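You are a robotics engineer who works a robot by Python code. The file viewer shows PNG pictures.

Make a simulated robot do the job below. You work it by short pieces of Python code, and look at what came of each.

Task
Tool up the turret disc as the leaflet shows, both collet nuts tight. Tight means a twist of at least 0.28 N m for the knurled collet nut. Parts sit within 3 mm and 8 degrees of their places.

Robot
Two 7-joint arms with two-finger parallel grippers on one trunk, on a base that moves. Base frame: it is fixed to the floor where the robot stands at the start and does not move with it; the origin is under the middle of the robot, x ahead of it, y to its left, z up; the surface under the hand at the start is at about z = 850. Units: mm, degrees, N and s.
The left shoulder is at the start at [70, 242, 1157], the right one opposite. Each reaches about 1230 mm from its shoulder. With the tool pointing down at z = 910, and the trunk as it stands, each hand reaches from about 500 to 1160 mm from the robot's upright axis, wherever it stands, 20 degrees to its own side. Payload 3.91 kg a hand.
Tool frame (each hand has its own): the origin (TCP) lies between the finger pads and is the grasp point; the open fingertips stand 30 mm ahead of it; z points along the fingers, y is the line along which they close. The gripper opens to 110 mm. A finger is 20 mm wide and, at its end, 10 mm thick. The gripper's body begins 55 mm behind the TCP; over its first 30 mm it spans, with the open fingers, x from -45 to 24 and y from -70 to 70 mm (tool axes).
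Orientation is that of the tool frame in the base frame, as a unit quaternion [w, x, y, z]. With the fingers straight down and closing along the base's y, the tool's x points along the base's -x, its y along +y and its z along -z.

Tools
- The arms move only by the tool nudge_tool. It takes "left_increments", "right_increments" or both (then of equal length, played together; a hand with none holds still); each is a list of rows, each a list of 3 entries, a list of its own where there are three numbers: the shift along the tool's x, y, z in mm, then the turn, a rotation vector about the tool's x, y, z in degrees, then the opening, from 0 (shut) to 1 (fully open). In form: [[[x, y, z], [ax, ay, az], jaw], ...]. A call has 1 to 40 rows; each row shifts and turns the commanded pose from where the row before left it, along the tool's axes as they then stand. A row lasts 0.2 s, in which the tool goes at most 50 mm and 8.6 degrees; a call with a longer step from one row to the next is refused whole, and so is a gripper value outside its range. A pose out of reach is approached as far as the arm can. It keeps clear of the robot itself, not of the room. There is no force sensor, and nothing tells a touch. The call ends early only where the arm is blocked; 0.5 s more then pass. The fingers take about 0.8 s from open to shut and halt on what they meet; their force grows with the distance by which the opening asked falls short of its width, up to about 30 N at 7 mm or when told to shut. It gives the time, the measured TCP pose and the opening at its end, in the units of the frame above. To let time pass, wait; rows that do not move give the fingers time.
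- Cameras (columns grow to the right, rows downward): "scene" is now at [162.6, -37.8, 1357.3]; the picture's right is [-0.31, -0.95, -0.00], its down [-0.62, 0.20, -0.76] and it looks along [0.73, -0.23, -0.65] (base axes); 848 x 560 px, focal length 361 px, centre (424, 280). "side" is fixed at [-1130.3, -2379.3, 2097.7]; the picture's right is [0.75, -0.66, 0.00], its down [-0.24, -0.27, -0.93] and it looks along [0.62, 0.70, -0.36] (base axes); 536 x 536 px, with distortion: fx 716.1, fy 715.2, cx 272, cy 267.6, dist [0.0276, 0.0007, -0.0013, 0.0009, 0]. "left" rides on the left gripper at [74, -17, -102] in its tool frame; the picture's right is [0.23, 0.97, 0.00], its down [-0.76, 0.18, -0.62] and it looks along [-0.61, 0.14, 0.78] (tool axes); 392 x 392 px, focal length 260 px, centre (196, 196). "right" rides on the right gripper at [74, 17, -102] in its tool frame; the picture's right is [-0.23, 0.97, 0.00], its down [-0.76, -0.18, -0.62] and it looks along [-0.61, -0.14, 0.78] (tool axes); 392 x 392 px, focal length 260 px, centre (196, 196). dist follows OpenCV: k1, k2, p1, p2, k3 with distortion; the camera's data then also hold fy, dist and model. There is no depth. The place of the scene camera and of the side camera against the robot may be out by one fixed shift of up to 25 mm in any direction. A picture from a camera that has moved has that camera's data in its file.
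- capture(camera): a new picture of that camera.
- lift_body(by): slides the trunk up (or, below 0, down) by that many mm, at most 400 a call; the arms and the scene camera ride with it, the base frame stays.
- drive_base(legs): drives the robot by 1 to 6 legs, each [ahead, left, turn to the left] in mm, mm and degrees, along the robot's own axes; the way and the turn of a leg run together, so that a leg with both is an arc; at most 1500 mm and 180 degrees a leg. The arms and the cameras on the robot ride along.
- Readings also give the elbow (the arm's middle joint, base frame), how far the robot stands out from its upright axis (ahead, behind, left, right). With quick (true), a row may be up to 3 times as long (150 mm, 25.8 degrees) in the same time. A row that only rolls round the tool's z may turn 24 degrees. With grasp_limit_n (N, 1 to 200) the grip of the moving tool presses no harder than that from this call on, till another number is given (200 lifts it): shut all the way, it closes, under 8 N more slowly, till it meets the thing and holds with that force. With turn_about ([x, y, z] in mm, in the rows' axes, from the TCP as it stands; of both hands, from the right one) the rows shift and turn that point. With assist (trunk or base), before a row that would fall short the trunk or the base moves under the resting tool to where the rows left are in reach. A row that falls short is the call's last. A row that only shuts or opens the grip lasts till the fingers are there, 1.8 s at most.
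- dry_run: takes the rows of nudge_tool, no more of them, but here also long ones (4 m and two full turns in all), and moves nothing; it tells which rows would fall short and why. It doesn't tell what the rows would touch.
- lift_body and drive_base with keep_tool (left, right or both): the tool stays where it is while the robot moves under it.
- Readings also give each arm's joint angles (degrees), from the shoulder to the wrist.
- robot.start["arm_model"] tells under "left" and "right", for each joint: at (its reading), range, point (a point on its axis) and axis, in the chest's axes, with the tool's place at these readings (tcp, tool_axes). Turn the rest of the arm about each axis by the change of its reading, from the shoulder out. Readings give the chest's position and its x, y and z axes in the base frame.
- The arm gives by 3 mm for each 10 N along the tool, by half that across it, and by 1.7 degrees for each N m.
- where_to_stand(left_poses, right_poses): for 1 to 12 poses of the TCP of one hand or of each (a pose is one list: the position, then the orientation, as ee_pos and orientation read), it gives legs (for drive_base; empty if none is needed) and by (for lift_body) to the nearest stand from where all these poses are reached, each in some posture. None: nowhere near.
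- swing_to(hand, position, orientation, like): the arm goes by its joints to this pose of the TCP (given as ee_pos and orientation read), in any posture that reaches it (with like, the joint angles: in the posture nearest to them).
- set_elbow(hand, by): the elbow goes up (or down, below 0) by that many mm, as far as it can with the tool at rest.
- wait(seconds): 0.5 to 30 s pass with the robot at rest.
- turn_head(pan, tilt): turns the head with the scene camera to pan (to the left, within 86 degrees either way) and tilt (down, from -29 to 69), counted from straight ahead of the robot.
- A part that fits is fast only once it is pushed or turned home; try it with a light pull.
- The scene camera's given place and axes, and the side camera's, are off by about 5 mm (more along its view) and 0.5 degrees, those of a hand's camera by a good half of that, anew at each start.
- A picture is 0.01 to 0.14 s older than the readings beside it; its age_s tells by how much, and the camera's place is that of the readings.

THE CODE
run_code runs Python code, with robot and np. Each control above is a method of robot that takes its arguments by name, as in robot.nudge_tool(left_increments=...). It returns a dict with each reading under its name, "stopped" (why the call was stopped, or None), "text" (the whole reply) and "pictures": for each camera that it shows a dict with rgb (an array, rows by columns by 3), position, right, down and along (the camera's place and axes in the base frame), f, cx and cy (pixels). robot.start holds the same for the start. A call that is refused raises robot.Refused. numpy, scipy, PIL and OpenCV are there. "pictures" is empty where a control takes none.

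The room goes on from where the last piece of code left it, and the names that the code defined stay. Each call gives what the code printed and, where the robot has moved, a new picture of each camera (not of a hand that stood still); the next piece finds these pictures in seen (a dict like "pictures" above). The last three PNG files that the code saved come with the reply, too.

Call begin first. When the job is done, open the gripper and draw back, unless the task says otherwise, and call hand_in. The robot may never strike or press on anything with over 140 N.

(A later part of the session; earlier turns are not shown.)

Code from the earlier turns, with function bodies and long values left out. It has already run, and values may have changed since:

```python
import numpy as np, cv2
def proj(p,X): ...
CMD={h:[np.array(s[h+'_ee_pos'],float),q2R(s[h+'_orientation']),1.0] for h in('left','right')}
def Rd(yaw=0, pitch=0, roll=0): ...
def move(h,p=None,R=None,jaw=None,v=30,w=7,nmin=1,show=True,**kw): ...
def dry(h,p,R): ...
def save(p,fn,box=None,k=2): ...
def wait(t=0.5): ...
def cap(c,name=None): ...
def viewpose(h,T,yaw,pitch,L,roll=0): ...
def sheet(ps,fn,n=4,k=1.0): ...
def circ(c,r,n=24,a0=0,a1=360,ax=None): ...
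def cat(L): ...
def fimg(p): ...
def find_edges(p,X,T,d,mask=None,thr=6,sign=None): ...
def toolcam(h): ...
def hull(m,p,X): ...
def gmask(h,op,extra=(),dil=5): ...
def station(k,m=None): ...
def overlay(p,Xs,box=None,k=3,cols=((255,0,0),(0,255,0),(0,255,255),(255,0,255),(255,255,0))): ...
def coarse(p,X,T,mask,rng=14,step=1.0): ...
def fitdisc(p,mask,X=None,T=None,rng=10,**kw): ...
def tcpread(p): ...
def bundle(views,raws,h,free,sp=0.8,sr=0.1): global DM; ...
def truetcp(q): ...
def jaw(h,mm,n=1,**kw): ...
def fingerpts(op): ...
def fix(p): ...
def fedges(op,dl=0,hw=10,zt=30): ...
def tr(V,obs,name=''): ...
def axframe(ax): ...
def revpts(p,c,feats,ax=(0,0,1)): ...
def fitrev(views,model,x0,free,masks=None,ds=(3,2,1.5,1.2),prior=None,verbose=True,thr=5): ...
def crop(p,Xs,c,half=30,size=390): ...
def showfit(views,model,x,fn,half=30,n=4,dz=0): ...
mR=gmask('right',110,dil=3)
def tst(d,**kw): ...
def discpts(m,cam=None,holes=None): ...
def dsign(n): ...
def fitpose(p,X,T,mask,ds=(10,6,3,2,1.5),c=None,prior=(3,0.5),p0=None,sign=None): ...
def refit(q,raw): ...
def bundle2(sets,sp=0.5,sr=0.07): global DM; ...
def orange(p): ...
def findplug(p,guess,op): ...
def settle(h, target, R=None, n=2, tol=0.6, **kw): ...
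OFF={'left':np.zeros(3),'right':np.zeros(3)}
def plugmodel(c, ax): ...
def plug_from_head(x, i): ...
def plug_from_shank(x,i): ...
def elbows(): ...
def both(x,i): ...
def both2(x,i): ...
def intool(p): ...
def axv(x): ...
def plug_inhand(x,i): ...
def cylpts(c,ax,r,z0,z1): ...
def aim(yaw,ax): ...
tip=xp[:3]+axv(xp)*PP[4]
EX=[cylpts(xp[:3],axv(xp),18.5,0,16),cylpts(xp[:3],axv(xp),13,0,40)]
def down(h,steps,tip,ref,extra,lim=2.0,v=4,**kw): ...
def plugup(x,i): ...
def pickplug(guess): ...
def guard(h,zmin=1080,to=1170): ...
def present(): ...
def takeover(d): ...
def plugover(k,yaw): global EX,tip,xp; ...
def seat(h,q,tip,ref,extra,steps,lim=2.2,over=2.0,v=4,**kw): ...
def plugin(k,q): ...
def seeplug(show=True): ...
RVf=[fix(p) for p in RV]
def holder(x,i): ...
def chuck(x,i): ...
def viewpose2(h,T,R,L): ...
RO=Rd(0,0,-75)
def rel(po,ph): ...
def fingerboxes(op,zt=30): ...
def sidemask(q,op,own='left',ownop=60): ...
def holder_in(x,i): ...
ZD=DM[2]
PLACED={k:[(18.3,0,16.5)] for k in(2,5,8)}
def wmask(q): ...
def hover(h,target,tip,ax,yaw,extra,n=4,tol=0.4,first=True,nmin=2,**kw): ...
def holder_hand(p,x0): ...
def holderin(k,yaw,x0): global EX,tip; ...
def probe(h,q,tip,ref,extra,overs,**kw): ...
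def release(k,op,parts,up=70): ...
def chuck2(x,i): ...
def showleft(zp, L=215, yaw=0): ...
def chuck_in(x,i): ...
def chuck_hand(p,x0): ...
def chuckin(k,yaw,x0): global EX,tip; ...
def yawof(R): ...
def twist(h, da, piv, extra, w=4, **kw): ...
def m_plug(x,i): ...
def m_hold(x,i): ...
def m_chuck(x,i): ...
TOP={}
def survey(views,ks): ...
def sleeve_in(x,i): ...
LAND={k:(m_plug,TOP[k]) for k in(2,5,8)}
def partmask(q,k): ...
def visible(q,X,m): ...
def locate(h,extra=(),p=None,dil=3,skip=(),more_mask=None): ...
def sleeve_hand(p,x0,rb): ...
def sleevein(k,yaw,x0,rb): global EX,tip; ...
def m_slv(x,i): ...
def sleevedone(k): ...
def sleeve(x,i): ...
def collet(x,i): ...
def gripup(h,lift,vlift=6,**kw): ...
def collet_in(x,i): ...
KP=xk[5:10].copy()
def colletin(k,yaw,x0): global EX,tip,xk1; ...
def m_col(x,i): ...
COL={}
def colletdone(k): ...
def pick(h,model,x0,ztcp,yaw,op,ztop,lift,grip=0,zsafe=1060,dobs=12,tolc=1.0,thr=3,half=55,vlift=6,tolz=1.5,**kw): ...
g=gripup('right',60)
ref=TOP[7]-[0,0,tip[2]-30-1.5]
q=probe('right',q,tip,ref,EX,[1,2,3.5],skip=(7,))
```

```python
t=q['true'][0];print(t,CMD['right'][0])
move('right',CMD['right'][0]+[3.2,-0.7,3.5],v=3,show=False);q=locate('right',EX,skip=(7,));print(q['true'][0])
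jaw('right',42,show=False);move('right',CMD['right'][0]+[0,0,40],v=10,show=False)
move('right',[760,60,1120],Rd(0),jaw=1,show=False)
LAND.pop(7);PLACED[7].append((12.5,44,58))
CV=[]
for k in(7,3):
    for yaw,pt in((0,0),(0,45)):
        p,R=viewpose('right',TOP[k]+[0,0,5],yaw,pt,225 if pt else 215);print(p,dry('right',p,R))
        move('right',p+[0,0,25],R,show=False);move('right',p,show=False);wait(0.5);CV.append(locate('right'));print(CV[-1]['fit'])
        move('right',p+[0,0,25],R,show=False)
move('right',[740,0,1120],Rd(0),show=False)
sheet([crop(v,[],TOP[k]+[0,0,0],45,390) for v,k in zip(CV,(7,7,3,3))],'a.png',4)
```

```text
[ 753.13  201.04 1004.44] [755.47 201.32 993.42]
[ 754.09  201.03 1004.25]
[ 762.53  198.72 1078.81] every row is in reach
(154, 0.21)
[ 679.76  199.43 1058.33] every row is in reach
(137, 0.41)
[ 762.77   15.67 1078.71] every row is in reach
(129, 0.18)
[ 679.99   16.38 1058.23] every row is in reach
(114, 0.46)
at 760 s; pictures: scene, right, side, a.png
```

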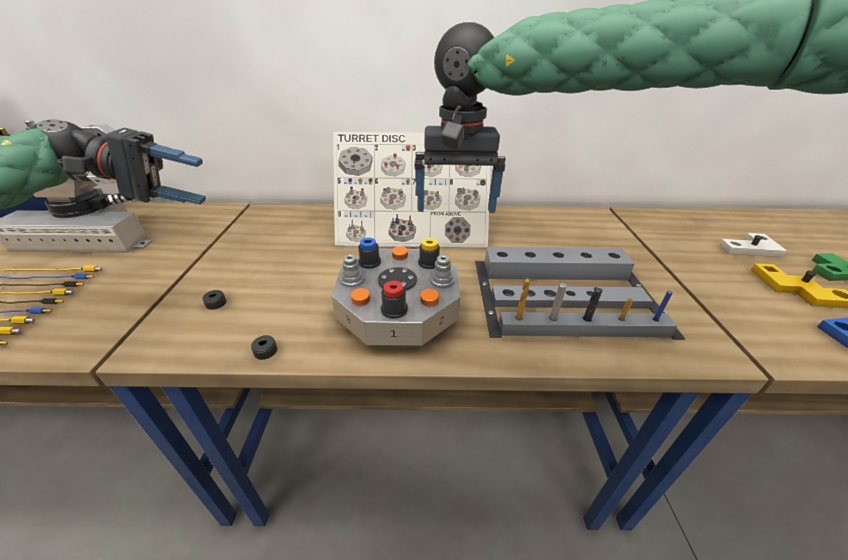

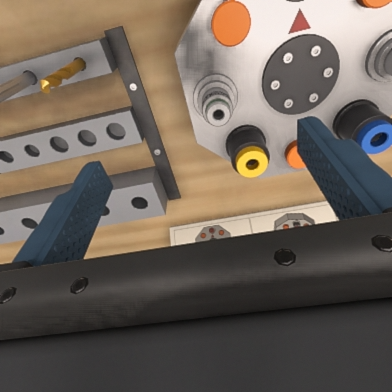

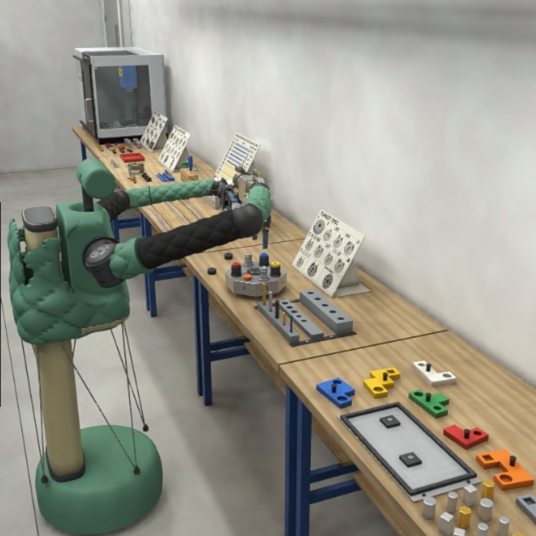

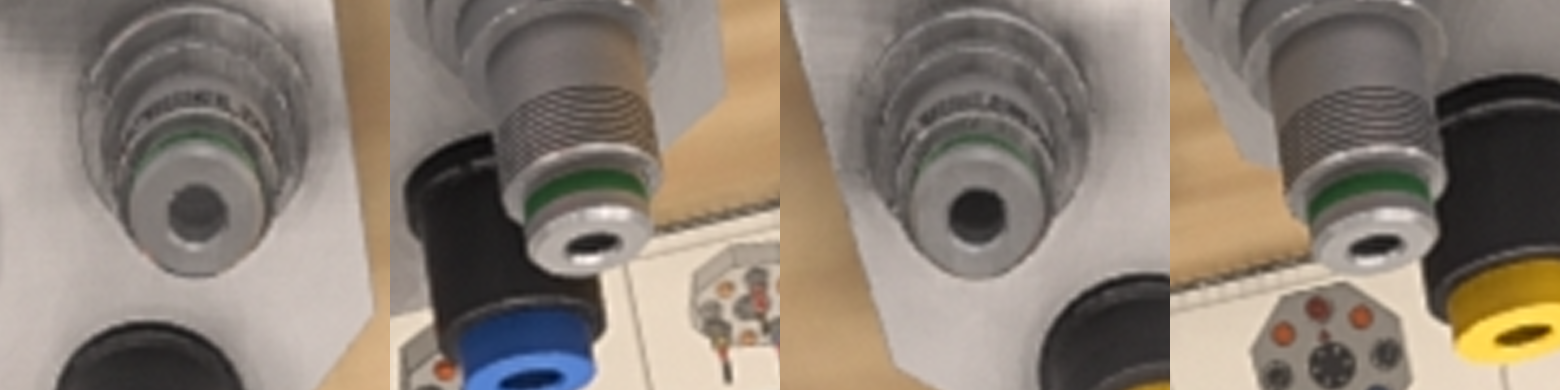

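```python
def m_col(x,i): return x[:3],[('ring',10.4,0,120,240,10),('ring',4.75,-1,130,230,6),('ring',5.7,0,-60,60,8),('ring',12.15,-8.96,-50,50,8),('ring',12.15,-5.96,-50,50,8)],(0,0,1)
ims=[]
for k,V in((7,CV[:2]),(3,CV[2:])):
    x=fitrev(V[1:],m_col,TOP[k]+[0,0,12],[2],[mR],thr=3,ds=(2,1.5))
    x=fitrev(V,m_col,x,[0,1,2],[mR]*2,thr=3,ds=(1.5,1.2));print(k,x-TOP[k],x-station(k));COL[k]=x
    ims+=[crop(v,[revpts(v,*m_col(x,0))[0]],x,28,390) for v in V]
sheet(ims,'a.png',4)
for k in(3,7): LAND[k]=(m_col,COL[k])
TV=[]
for p_,yaw,pt in [([690,-400,1060],0,0),([690,-335,1060],0,0),([620,-370,1020],0,40),([620,-240,1050],0,40),([620,-160,1060],0,40),([696,-120,1075],-90,0),([696,-240,1060],-90,0),([696,-350,1050],-90,0)]:
    move('right',p_,Rd(yaw,pt),show=False);guard('right',1130,1230);wait(0.5);TV.append(fix(cap('right')))
move('right',[696,-380,1090],Rd(-90),show=False)
sheet(TV,'b.png',3,1.3)
```

```text
fit [755.74 200.44 983.12] n 40 of 40 mad 0.44
fit [756.88 200.21 982.51] n 78 of 80 mad 0.57
7 [ 1.14 -0.23 10.35] [ 1.08 -0.5  53.99]
fit [755.98  17.4  983.36] n 38 of 40 mad 0.29
fit [757.39  17.26 982.61] n 75 of 80 mad 0.53
3 [ 1.41 -0.14 10.55] [ 1.63 -0.02 54.09]
at 782 s; pictures: scene, right, side, a.png, b.png
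```

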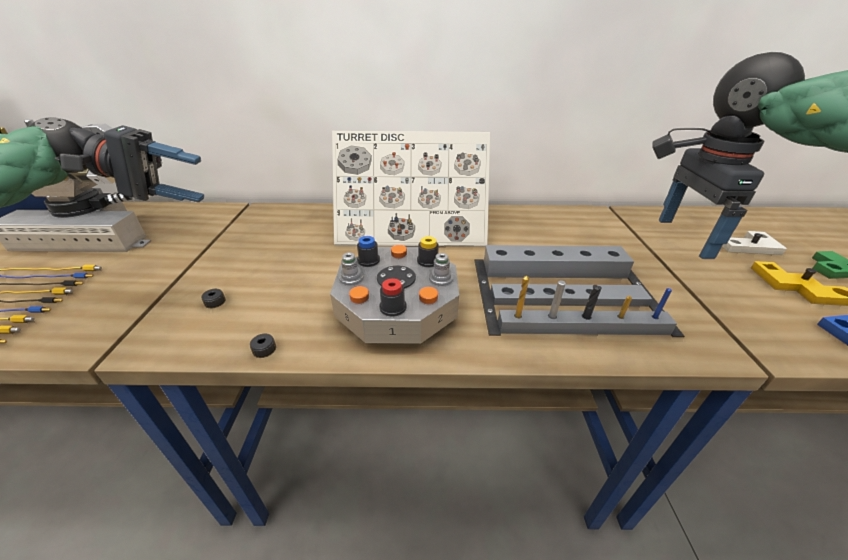

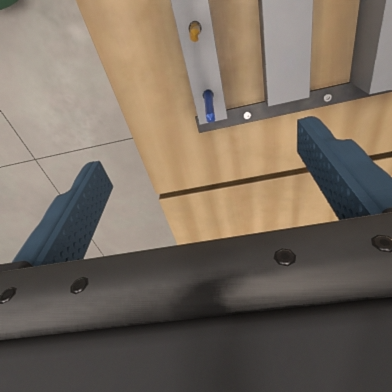

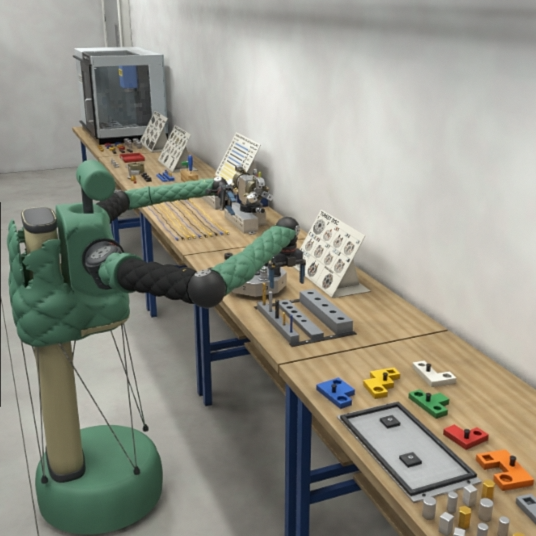

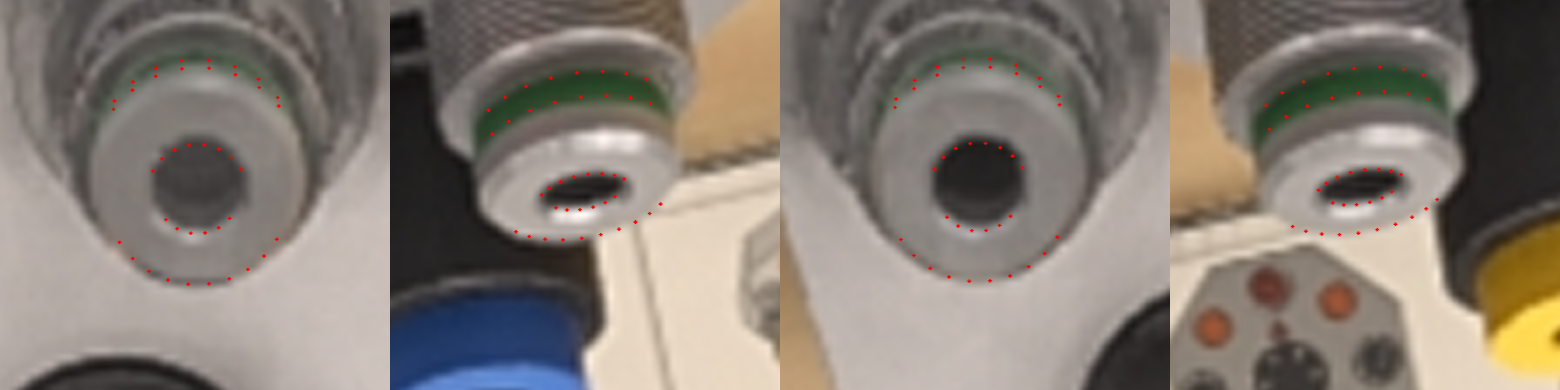

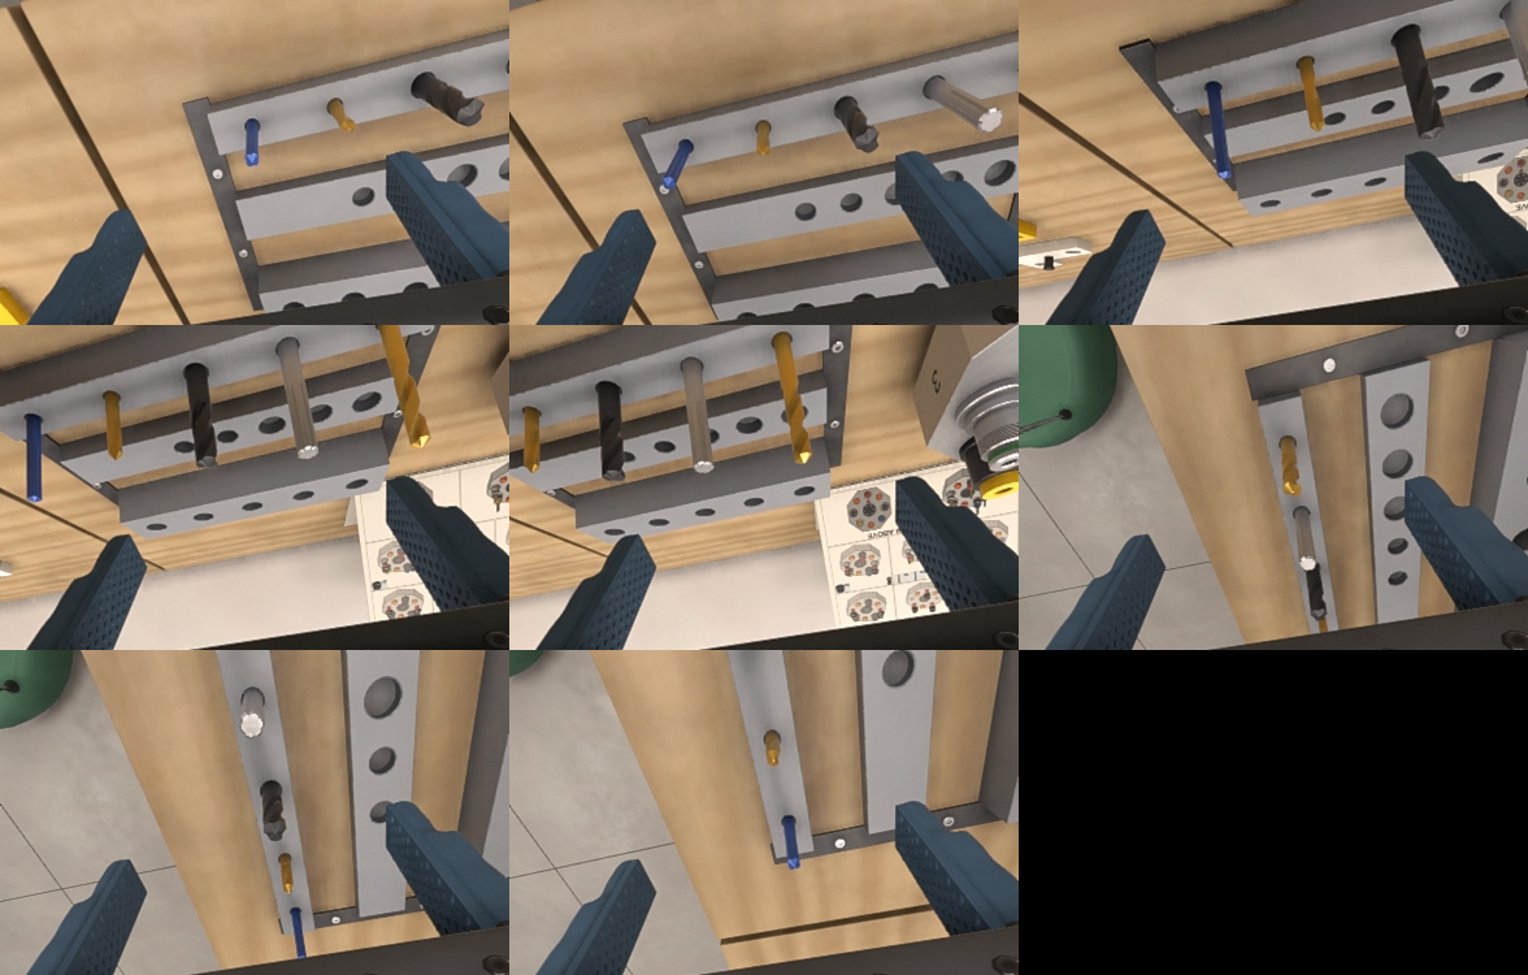

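```python
TT={}
TT['tap']=tr(TV,[(0,251,160),(1,668,185),(2,1225,176),(3,35,499),(7,794,864)],'tap')
TT['spot']=tr(TV,[(0,351,131),(1,763,153),(2,1319,130),(3,116,459),(7,773,765),(6,289,893)],'spot')
TT['mill']=tr(TV,[(0,470,111),(1,866,140),(2,1432,133),(3,206,463),(4,614,475),(6,274,829)],'mill')
TT['ream']=tr(TV,[(1,989,119),(3,308,452),(4,704,467),(5,1308,564),(6,252,725)],'ream')
TT['drill']=tr(TV,[(3,420,447),(4,804,463),(5,1292,493)],'drill')
def rod(x,i):
    cx,cy,zb,tx,ty,r,L=x[:7]
    return [cx,cy,zb],[('sil',r,4,r,L,14)],np.array([tx/57.3,ty/57.3,1])
RD={}
for n,y,r,L,idx in [('tap',-406.4,4.3,60,(0,1,2,3,7)),('spot',-338.5,4.3,36,(0,2,3,4,6)),('mill',-270.7,7.5,30,(0,1,2,3,4)),('ream',-202.8,6.5,70,(1,3,4,5)),('drill',-135,5.5,40,(3,4,5))]:
    V=[TV[i] for i in idx]+([RVf[8]] if n in('ream','drill','mill') else []);RD[n]=fitrev(V,rod,[695.7,y,883,0,0,r,L],[0,1,3,4,5],[mR]*len(V),thr=3,ds=(3,2,1.5))
    if n in('tap','spot'): showfit(V[:4],rod,RD[n],n+'.png',45)
```

```text
tap [ 696.2  -407.1   951.47] max err 1.1
spot [ 695.62 -339.45  936.02] max err 2.7
mill [ 695.22 -271.48  954.66] max err 1.7
ream [ 695.61 -203.6   964.76] max err 1.7
drill [ 695.61 -135.77  979.2 ] max err 0.2
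fit [ 696.24 -406.84  883.      0.05   -0.09    4.52   60.  ] n 140 of 140 mad 0.59
fit [ 695.93 -338.73  883.      0.05    0.1     4.69   36.  ] n 134 of 140 mad 0.43
fit [ 696.16 -270.53  883.     -0.24   -0.7     7.7    30.  ] n 167 of 168 mad 0.45
fit [ 696.51 -202.9   883.     -0.17    0.21    6.8    70.  ] n 139 of 140 mad 0.47
fit [ 695.34 -134.72  883.      2.32   -0.41    5.86   40.  ] n 107 of 112 mad 0.78
at 782 s; pictures: tap.png, spot.png
```

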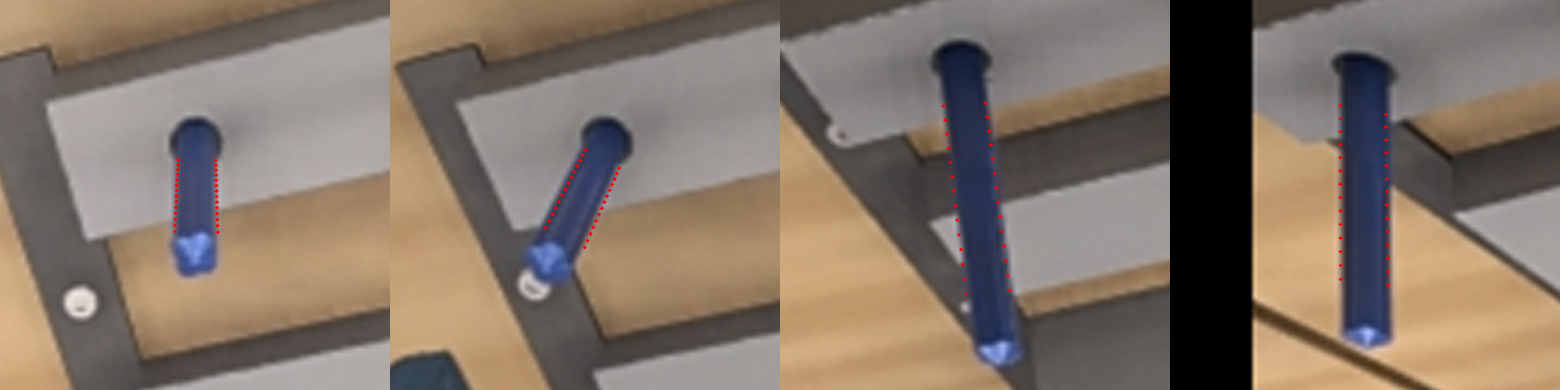

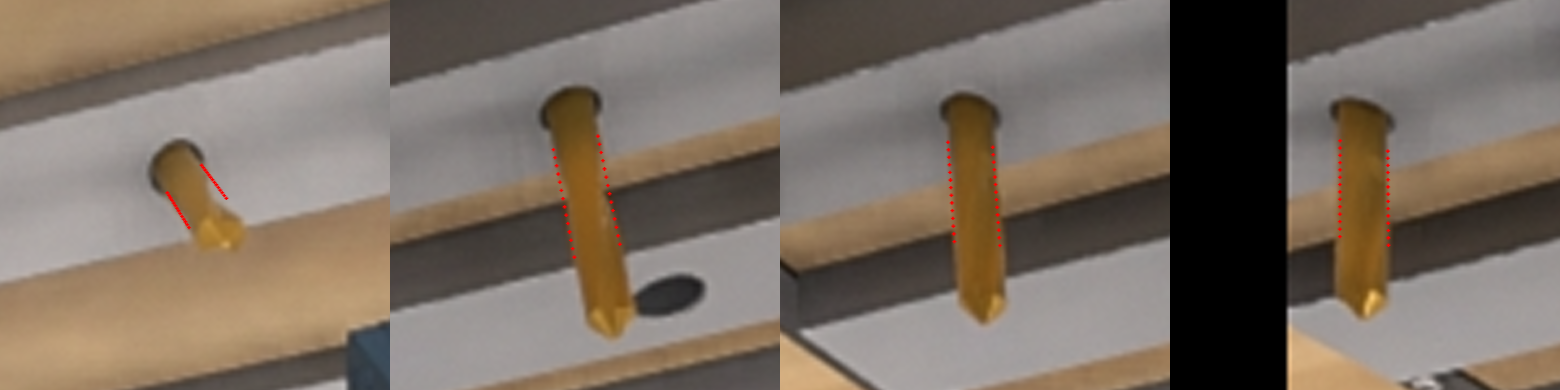

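```python
def rodhole(x,i):
    cx,cy,zb,r,L,rh=x[:6]
    return [cx,cy,zb],[('sil',r,4,r,L,10),('ring',rh,0,-75,75,10)],(0,0,1)
RH={}
for n,r,L,idx in [('tap',4.5,50,(0,1,2,3,7)),('spot',4.5,25,(0,2,3,4,6,7)),('mill',7.6,25,(0,1,2,3,4,6)),('ream',6.7,50,(1,3,4,5,6)),('drill',5.7,25,(4,5))]:
    V=[TV[i] for i in idx]+([RVf[8],RVf[5],RVf[4]] if n in('drill',) else []);RH[n]=fitrev(V,rodhole,[696,RD[n][1],882,r,L,r+1.3],[0,1,2,3,5],[mR]*len(V),thr=3,ds=(3,2,1.5))
g=pick('right',rodhole,RH['tap'],947,-90,34,952,60,zsafe=1090,half=70,tolc=0.9)
if g is not None:
    move('left',[780,400,1130],show=False)
    pl,pr=showleft(62)
    sheet([overlay(pr,[],(120,70,270,220),5),overlay(pl,[],(110,20,260,170),5)],'b.png',2)
```

```text
fit [ 696.2  -406.85  882.09    4.59   50.      6.54] n 150 of 150 mad 0.49
fit [ 695.95 -338.76  882.39    4.73   25.      6.54] n 172 of 180 mad 0.48
fit [ 695.94 -270.82  882.6     7.75   25.      9.58] n 179 of 180 mad 0.46
fit [ 696.24 -202.92  881.51    6.8    50.      8.21] n 149 of 150 mad 0.47
fit [ 696.39 -135.13  881.92    6.18   25.      7.58] n 148 of 150 mad 0.76
 part [ 696.03 -408.26] tcp-part [-1.13  0.17 -1.15]
 part [ 695.78 -406.77] tcp-part [-0.06  0.5  -1.05]
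 gripped at [ 695.85 -406.74  945.65] open 9.1
 lift lag -0.6 open 9.1
 lift lag 1.1 open 9.1
at 802 s; pictures: scene, right, left, side, a.png, b.png
```

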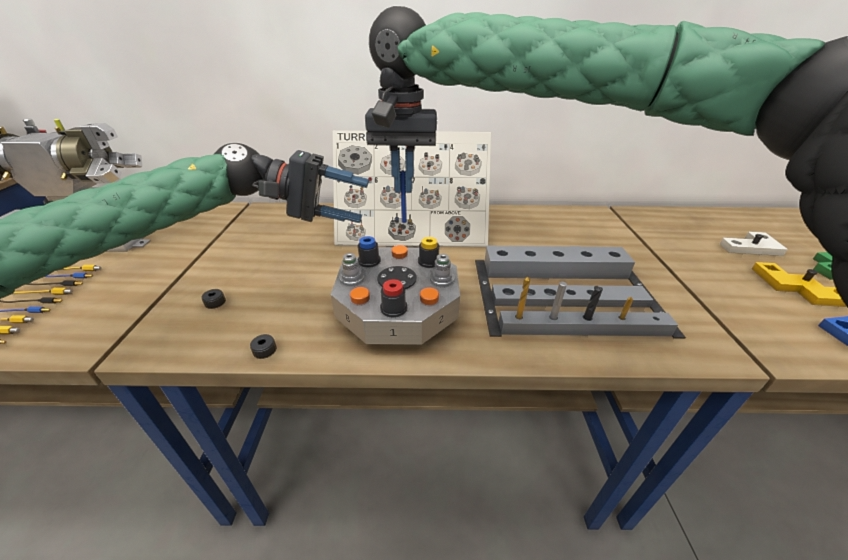

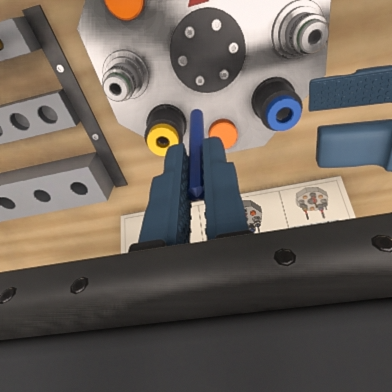

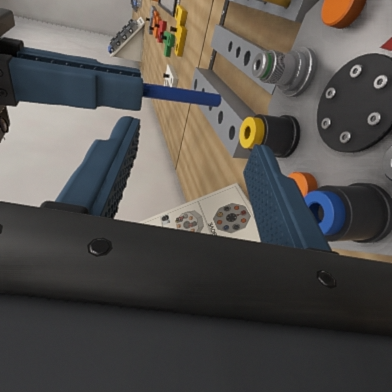

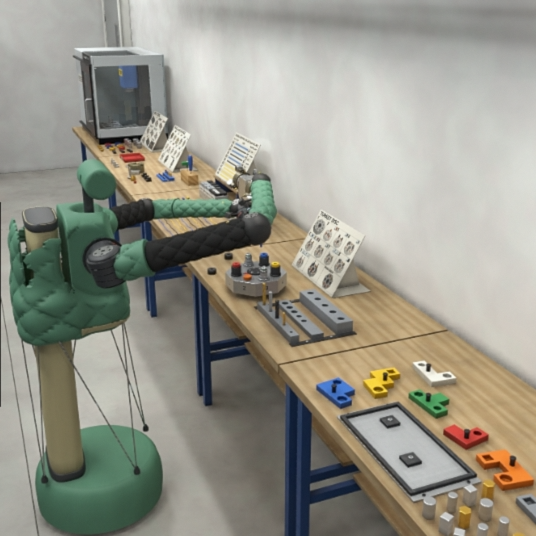

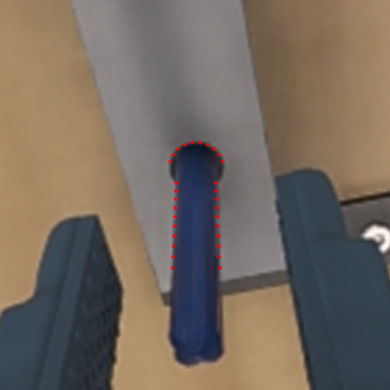

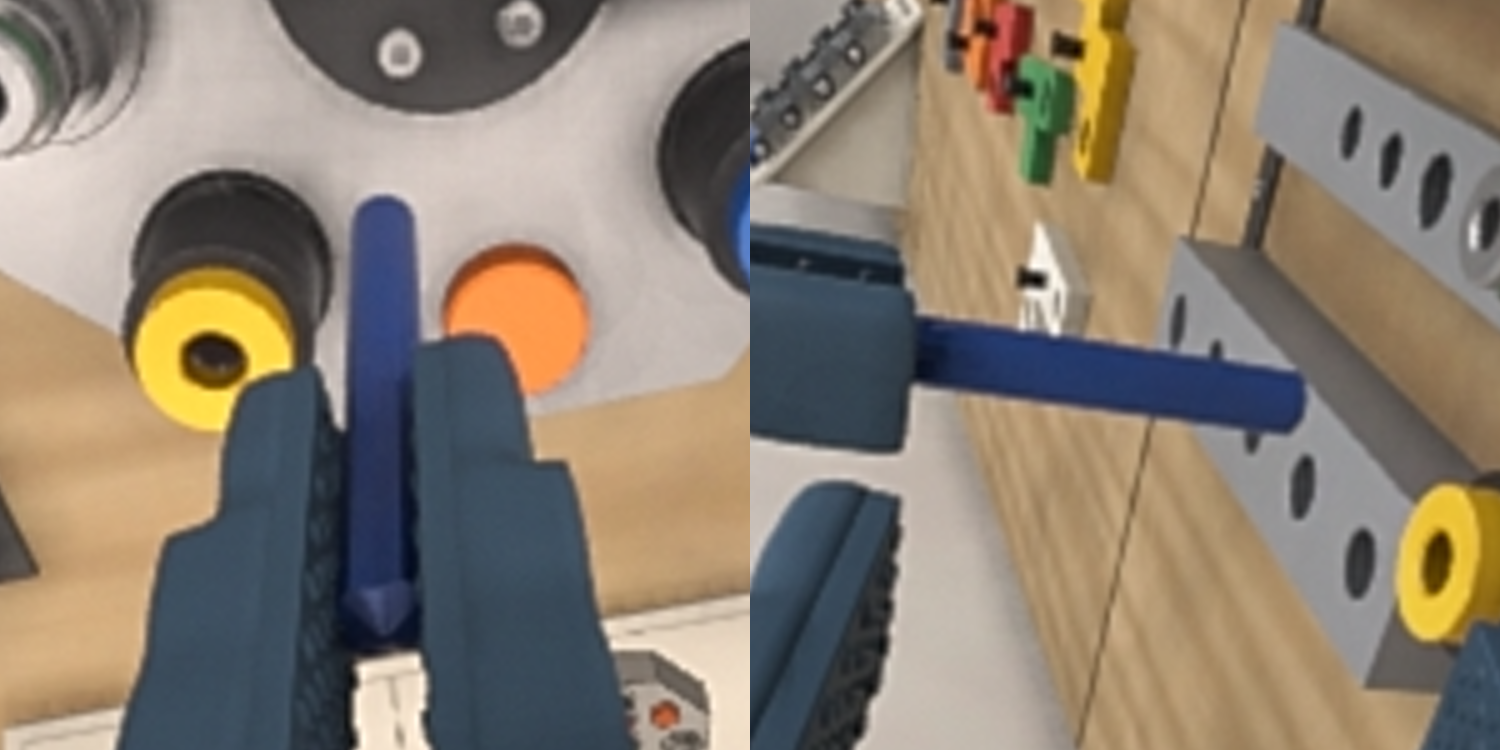

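```python
def rod_in(x,i):
    r,L=x[5:7];c=x[:3]+(x[7:10] if i==1 else 0);ax=-axv(x)  # origin at the lower end, axis up the rod
    if i==0: ft=[('ring',r,0.7,-75,75,12),('sil',r,2,r,L,12)]
    else: ft=[('ring',r-0.3,0.4,-60,60,6),('sil',r,2,r,L,16)]
    return c,ft,ax
def fitrod(pl,pr,z0,r,L):
    op=pr['open'];V=[intool(pr),rel(pl,pr)];M=[gmask('right',op,dil=0),sidemask(V[1],op)];best=None
    for dz in(-3,-1.5,0,1.5,3):
        for dx in(-1.5,0,1.5):
            x=fitrev(V,rod_in,[dx,0,z0+dz,0,0,r,L,0,0,0],[0,1,2,3,4,5,7,8,9],M,prior=[2,.5,2,1,.5,.3,.4,.4,.4],ds=(3,2,1.5),thr=3,verbose=False)
            sc=0
            for i,(v,m) in enumerate(zip(V,M)):
                X,T=revpts(v,*rod_in(x,i));e,n,ok=find_edges(v,X,T,1.5,m,8);sc+=(np.exp(-(((proj(v,X)-e)*n).sum(1)/0.4)**2)*ok).sum()
            if best is None or sc>best[0]:best=(sc,x)
    x=best[1];print('rod',x,'score %.1f'%best[0])
    sheet([crop(v,[revpts(v,*rod_in(x,i))[0]],x[:3]-[0,0,L/2.5],50,600) for i,v in enumerate(V)],'c.png',2);return x
xt=fitrod(pl,pr,91.6,4.5,50)
tip=xt[:3].copy();ax=axv(xt);EX=[cylpts(tip,-ax,5.5,0,100)]
move('left',[780,480,1130],show=False)
def m_bore(x,i): return x[:3],[('ring',x[3],-0.5,0,360,16)],(0,0,1)
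def m_colo(x,i): return x[:3],[('ring',4.75,-1,130,230,6),('ring',5.7,0,-60,60,8),('ring',10.4,0,120,240,10)],(0,0,1)
BV={}
for k,yaws in((3,(0,-180)),(7,(-180,0))):
    BV[k]=[]
    for yaw in yaws:
        R=Rd(yaw);move('right',COL[k]+[0,0,92+45]+R@[-12,0,0],R,show=False);wait(0.5);BV[k].append(locate('right',EX,skip=(3,7)))
ims=[]
for k in(3,7):
    xx=[fitrev([v],m_colo,np.r_[TOP[k][:2],983.2],[0,1],[gmask('right',9,EX,1)],thr=3,ds=(2,1.5),verbose=False) for v in BV[k]]
    print(k,[x-station(k) for x in xx],[v['fit'] for v in BV[k]]);COL[k]=np.mean(xx,0);LAND[k]=(m_colo,COL[k])
    ims+=[crop(v,[revpts(v,*m_colo(x,0))[0]],x,25,390) for v,x in zip(BV[k],xx)]
sheet(ims,'a.png',4)
```

```text
rod [ 0.35  0.04 91.13  0.06  0.1   4.76 50.    0.99 -0.04  0.32] score 66.3
3 [array([ 1.04, -0.06, 54.69]), array([ 0.16,  0.32, 54.69])] [(134, 0.21), (146, 0.23)]
7 [array([-0.23, -0.14, 54.69]), array([ 0.55, -0.25, 54.69])] [(136, 0.19), (150, 0.2)]
at 821 s; pictures: scene, right, left, side, c.png, a.png
```

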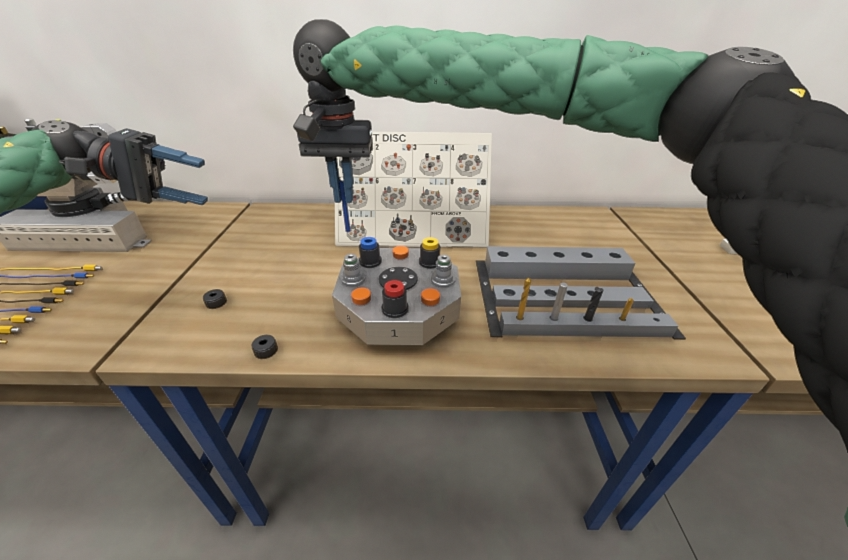

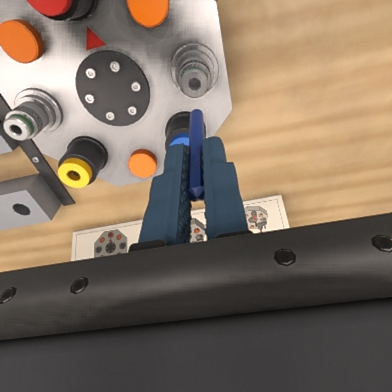

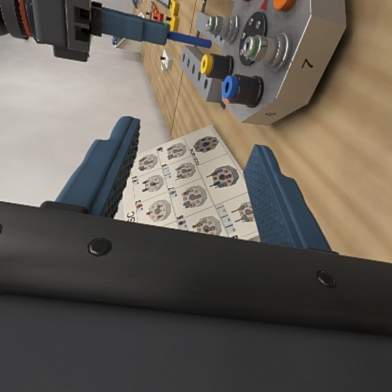

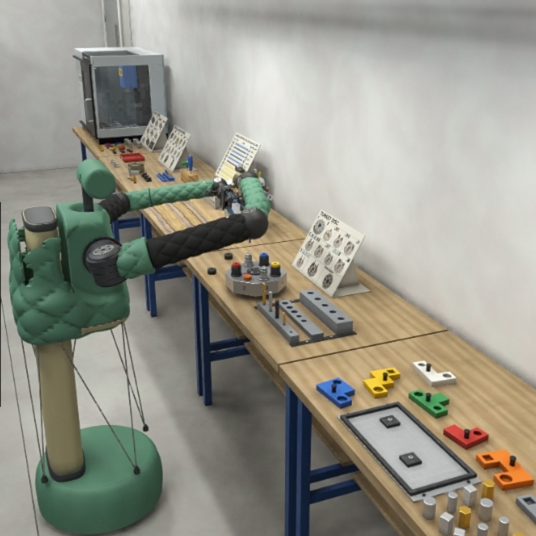

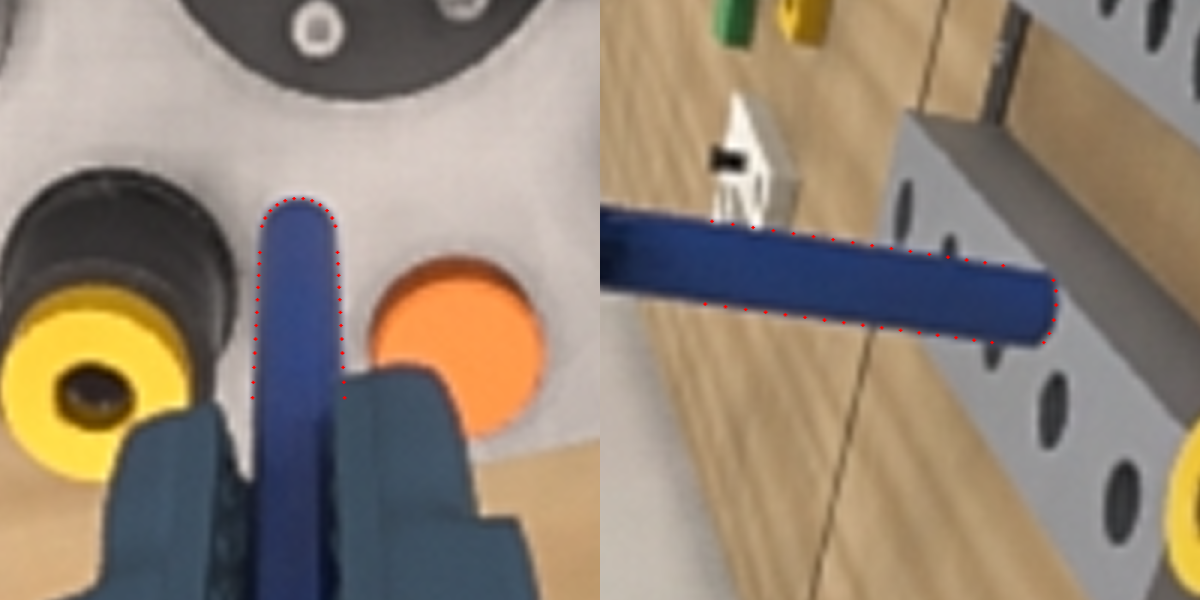

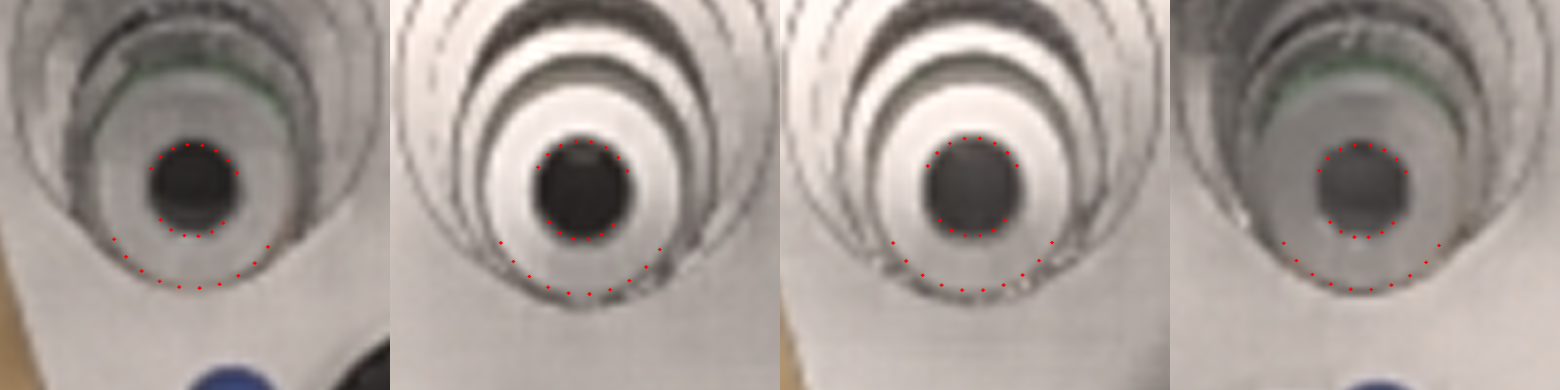

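```python
for k in(3,7): COL[k][2]=983.8;LAND.pop(k)
q=hover('right',COL[7]+[0,0,3.5],tip,ax,0,EX)
po=viewpose2('left',COL[7]+[0,0,10],RO,215);print(po,dry('left',po,RO))
move('left',po+[0,70,60],RO,show=False);print(elbows());guard('left',1060,1120);move('left',po,RO);print(elbows())
def sidecheck(k,tip,half=32):
    wait(0.5);q=locate('right',EX);pl=fix(cap('left'));t,R=q['true'];w=t+R@tip;print('tip-bore',w-COL[k])
    Xc=circ(COL[k],5.8,16)[0];Xt=circ(w,4.75,12)[0]
    sheet([crop(q,[Xc,Xt],COL[k],half,600),crop(pl,[Xc,Xt],COL[k],half,600)],'a.png',2);return q,pl
q2,pl=sidecheck(7,tip)
```

```text
tip err [-2.   -0.03  2.69] tilt [ 0.16 -0.03 -0.55] (147, 0.15) read-true [-0.43  0.01  1.02]
 tip err [ 1.23 -0.3   0.55] tilt [ 0.18 -0.07 -0.57] (145, 0.2) read-true [ 0.38 -0.31  0.62]
 tip err [-0.01 -0.22  0.84] tilt [ 0.19  0.01 -0.57] (144, 0.17) read-true [ 0.26 -0.08  0.21]
[ 755.72  302.2  1020.44] every row is in reach
[array([ 301.65,  783.81, 1093.  ]), array([ 590.28, -283.89, 1267.9 ])]
left t 828.0 pos [ 754.06  303.22 1019.2 ] err [-1.66  1.02 -1.24] rot [ 0.04  0.21 -0.02] open 60.5 J [67.0, 62.6, -69.4, 103.0, -30.8, 53.9, -166.1] stop None
[array([ 329.59,  762.55, 1066.  ]), array([ 586.25, -282.32, 1267.3 ])]
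tip-bore [-0.03 -0.11  3.65]
at 829 s; pictures: scene, right, left, side, a.png
```

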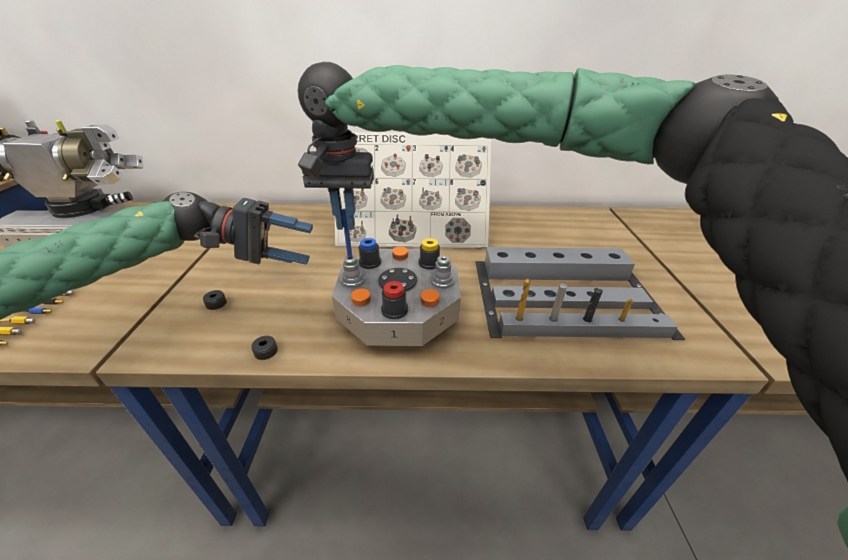

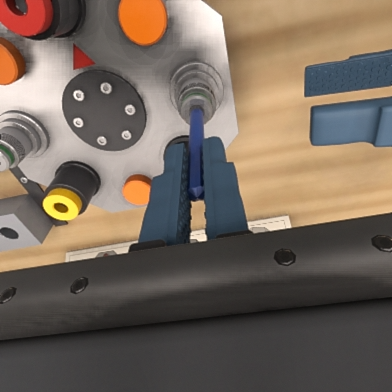

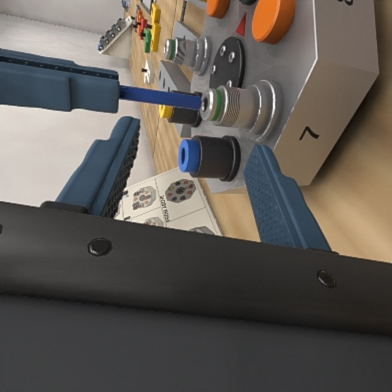

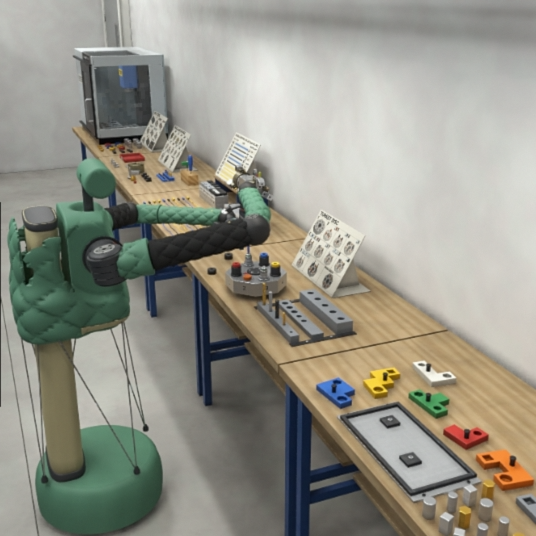

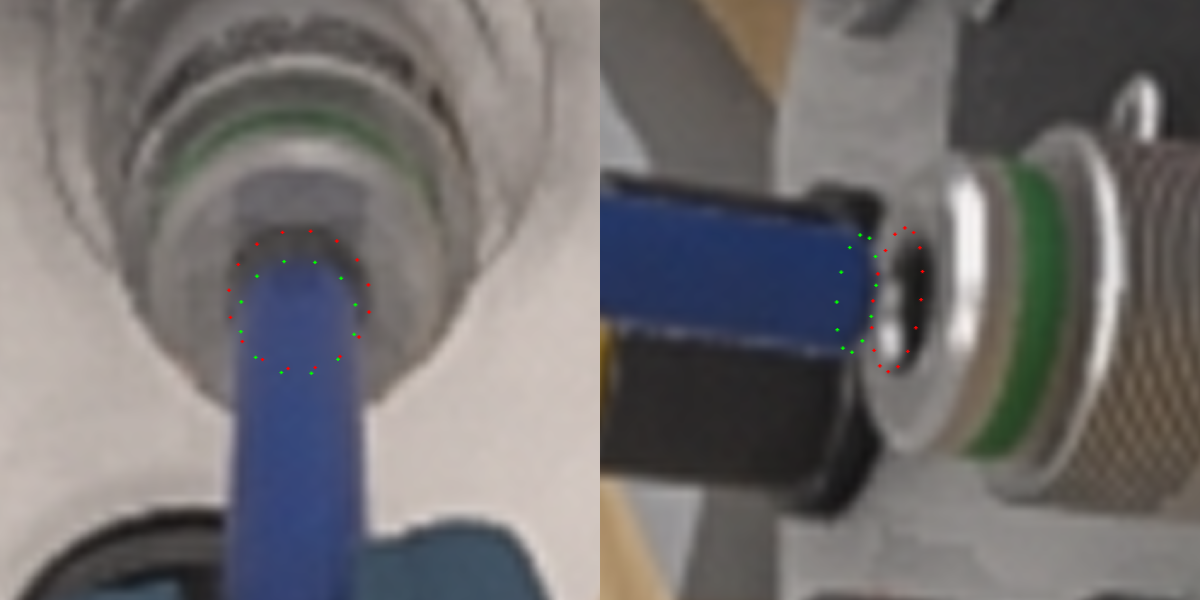

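```python
def sink(h,q,tip,mouth,extra,steps,lim=2.0,v=4,**kw):
    D=q['D'];xy=q['cmdxy'];z=CMD[h][0][2];prev=None
    for d in steps:
        z-=d;move(h,[xy[0],xy[1],z],v=v,show=False);q2=locate(h,extra,**kw);t,Rt=q2['true'];w=t+Rt@tip;dd=w-CMD[h][0]-CMD[h][1]@tip-D
        q2['depth']=mouth[2]-w[2];q2['lag']=dd[2];print(' depth %.1f'%q2['depth'],'off',(w-mouth)[:2],'give',dd,q2['open'],q2['fit'])
        if dd[2]>lim: print(' held back');break
    q2['D']=D;q2['cmdxy']=xy;return q2
q=sink('right',q,tip,COL[7],EX,[5,2,3,6,8,8,4,3,3,3,3,3,3,3])
pl=fix(cap('left'));save(pl,'a.png',(100,20,330,190),4)
```

```text
depth 1.4 off [-0.85 -0.79] give [-0.85 -0.79 -0.29] 9.1 (144, 0.2)
 depth 4.4 off [-0.4   0.42] give [-0.4   0.42 -1.3 ] 9.1 (142, 0.19)
 depth 7.4 off [-0.69 -0.25] give [-0.69 -0.25 -1.28] 9.1 (144, 0.18)
 depth 12.9 off [-0.11 -0.35] give [-0.11 -0.35 -0.82] 9.1 (141, 0.2)
 depth 19.9 off [-0.29 -0.3 ] give [-0.29 -0.3   0.21] 9.1 (141, 0.2)
 depth 27.7 off [-0.09 -0.2 ] give [-0.09 -0.2   0.46] 9.1 (140, 0.22)
 depth 31.4 off [ 0.21 -0.13] give [ 0.21 -0.13  0.74] 9.1 (140, 0.23)
 depth 34.3 off [0.32 0.02] give [0.32 0.02 0.85] 9.1 (139, 0.2)
 depth 38.4 off [0.43 0.12] give [ 0.43  0.12 -0.31] 9.1 (134, 0.19)
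 depth 38.3 off [0.29 0.1 ] give [0.29 0.1  2.85] 9.1 (134, 0.2)
 held back
at 835 s; pictures: scene, right, side, a.png
```

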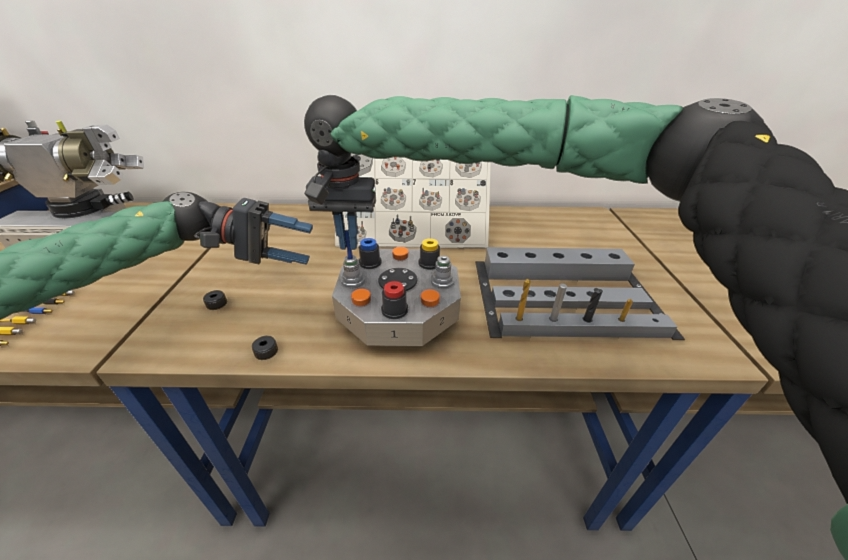

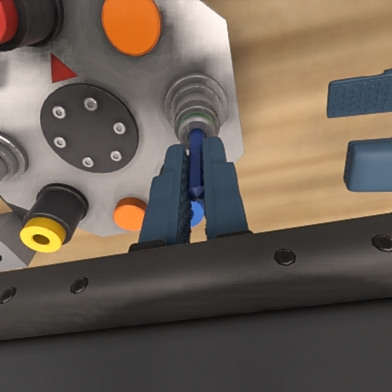

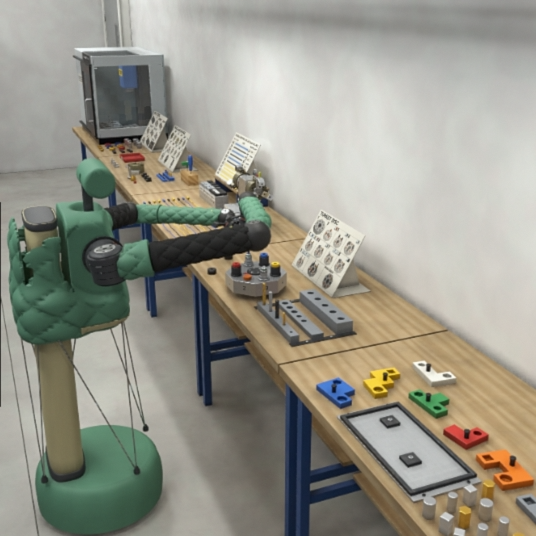

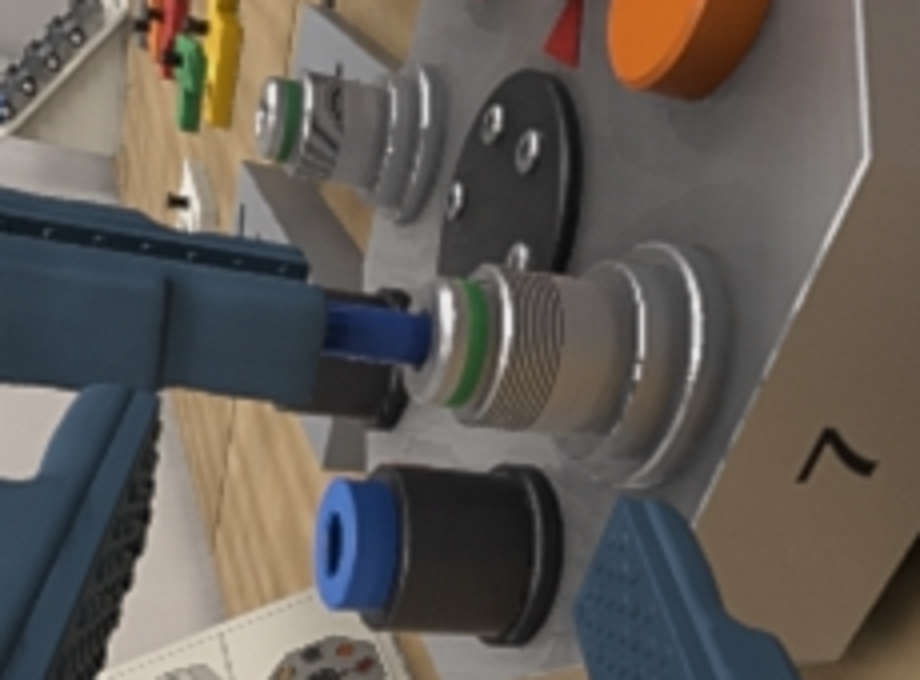

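```python
q=sink('right',q,tip,COL[7],EX,[2,-4],lim=9)
jaw('right',34,show=False);move('right',CMD['right'][0]+[0,0,60],v=10,show=False);PLACED[7].append((5.5,54,116))
move('right',np.r_[CMD['right'][0][:2],1130],show=False)
wait(0.5);pl=fix(cap('left'));save(pl,'b.png',(50,20,330,190),4)
move('left',[780,400,1190],show=False)
def showleft(zp,L=215,yaw=0,zs=1170):
    move('right',np.r_[CMD['right'][0][:2],max(1150,CMD['right'][0][2])],show=False)
    move('right',[780,90,zs+zp],Rd(yaw),show=False)
    po=viewpose2('left',[780,90,zs],RO,L)
    move('left',po+[0,40,5],RO,show=False);move('left',po,show=False)
    wait(0.7);pl=fix(cap('left'));pr=fix(cap('right'))
    return pl,pr
g=pick('right',rodhole,RH['spot'],936,-90,34,936,60,zsafe=1130,half=70,tolc=0.9)
if g is not None:
    z0=g['T'][0][2]-854.5
    pl,pr=showleft(55);xt=fitrod(pl,pr,z0,4.75,40);print(z0)
```

```text
depth 38.4 off [0.28 0.03] give [0.28 0.03 4.74] 9.1 (134, 0.22)
 depth 38.4 off [ 0.42 -0.02] give [ 0.42 -0.02  0.7 ] 9.1 (136, 0.22)
 part [ 695.01 -338.87] tcp-part [ 0.29 -0.02 -1.06]
 gripped at [ 697.1  -338.35  935.44] open 8.7
 lift lag -0.7 open 8.7
 lift lag 0.4 open 8.7
rod [-0.58 -0.01 81.42 -0.    0.07  4.79 40.    0.86 -0.02  0.28] score 63.2
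80.93794820873995
at 863 s; pictures: scene, right, left, side, b.png, a.png, c.png
```

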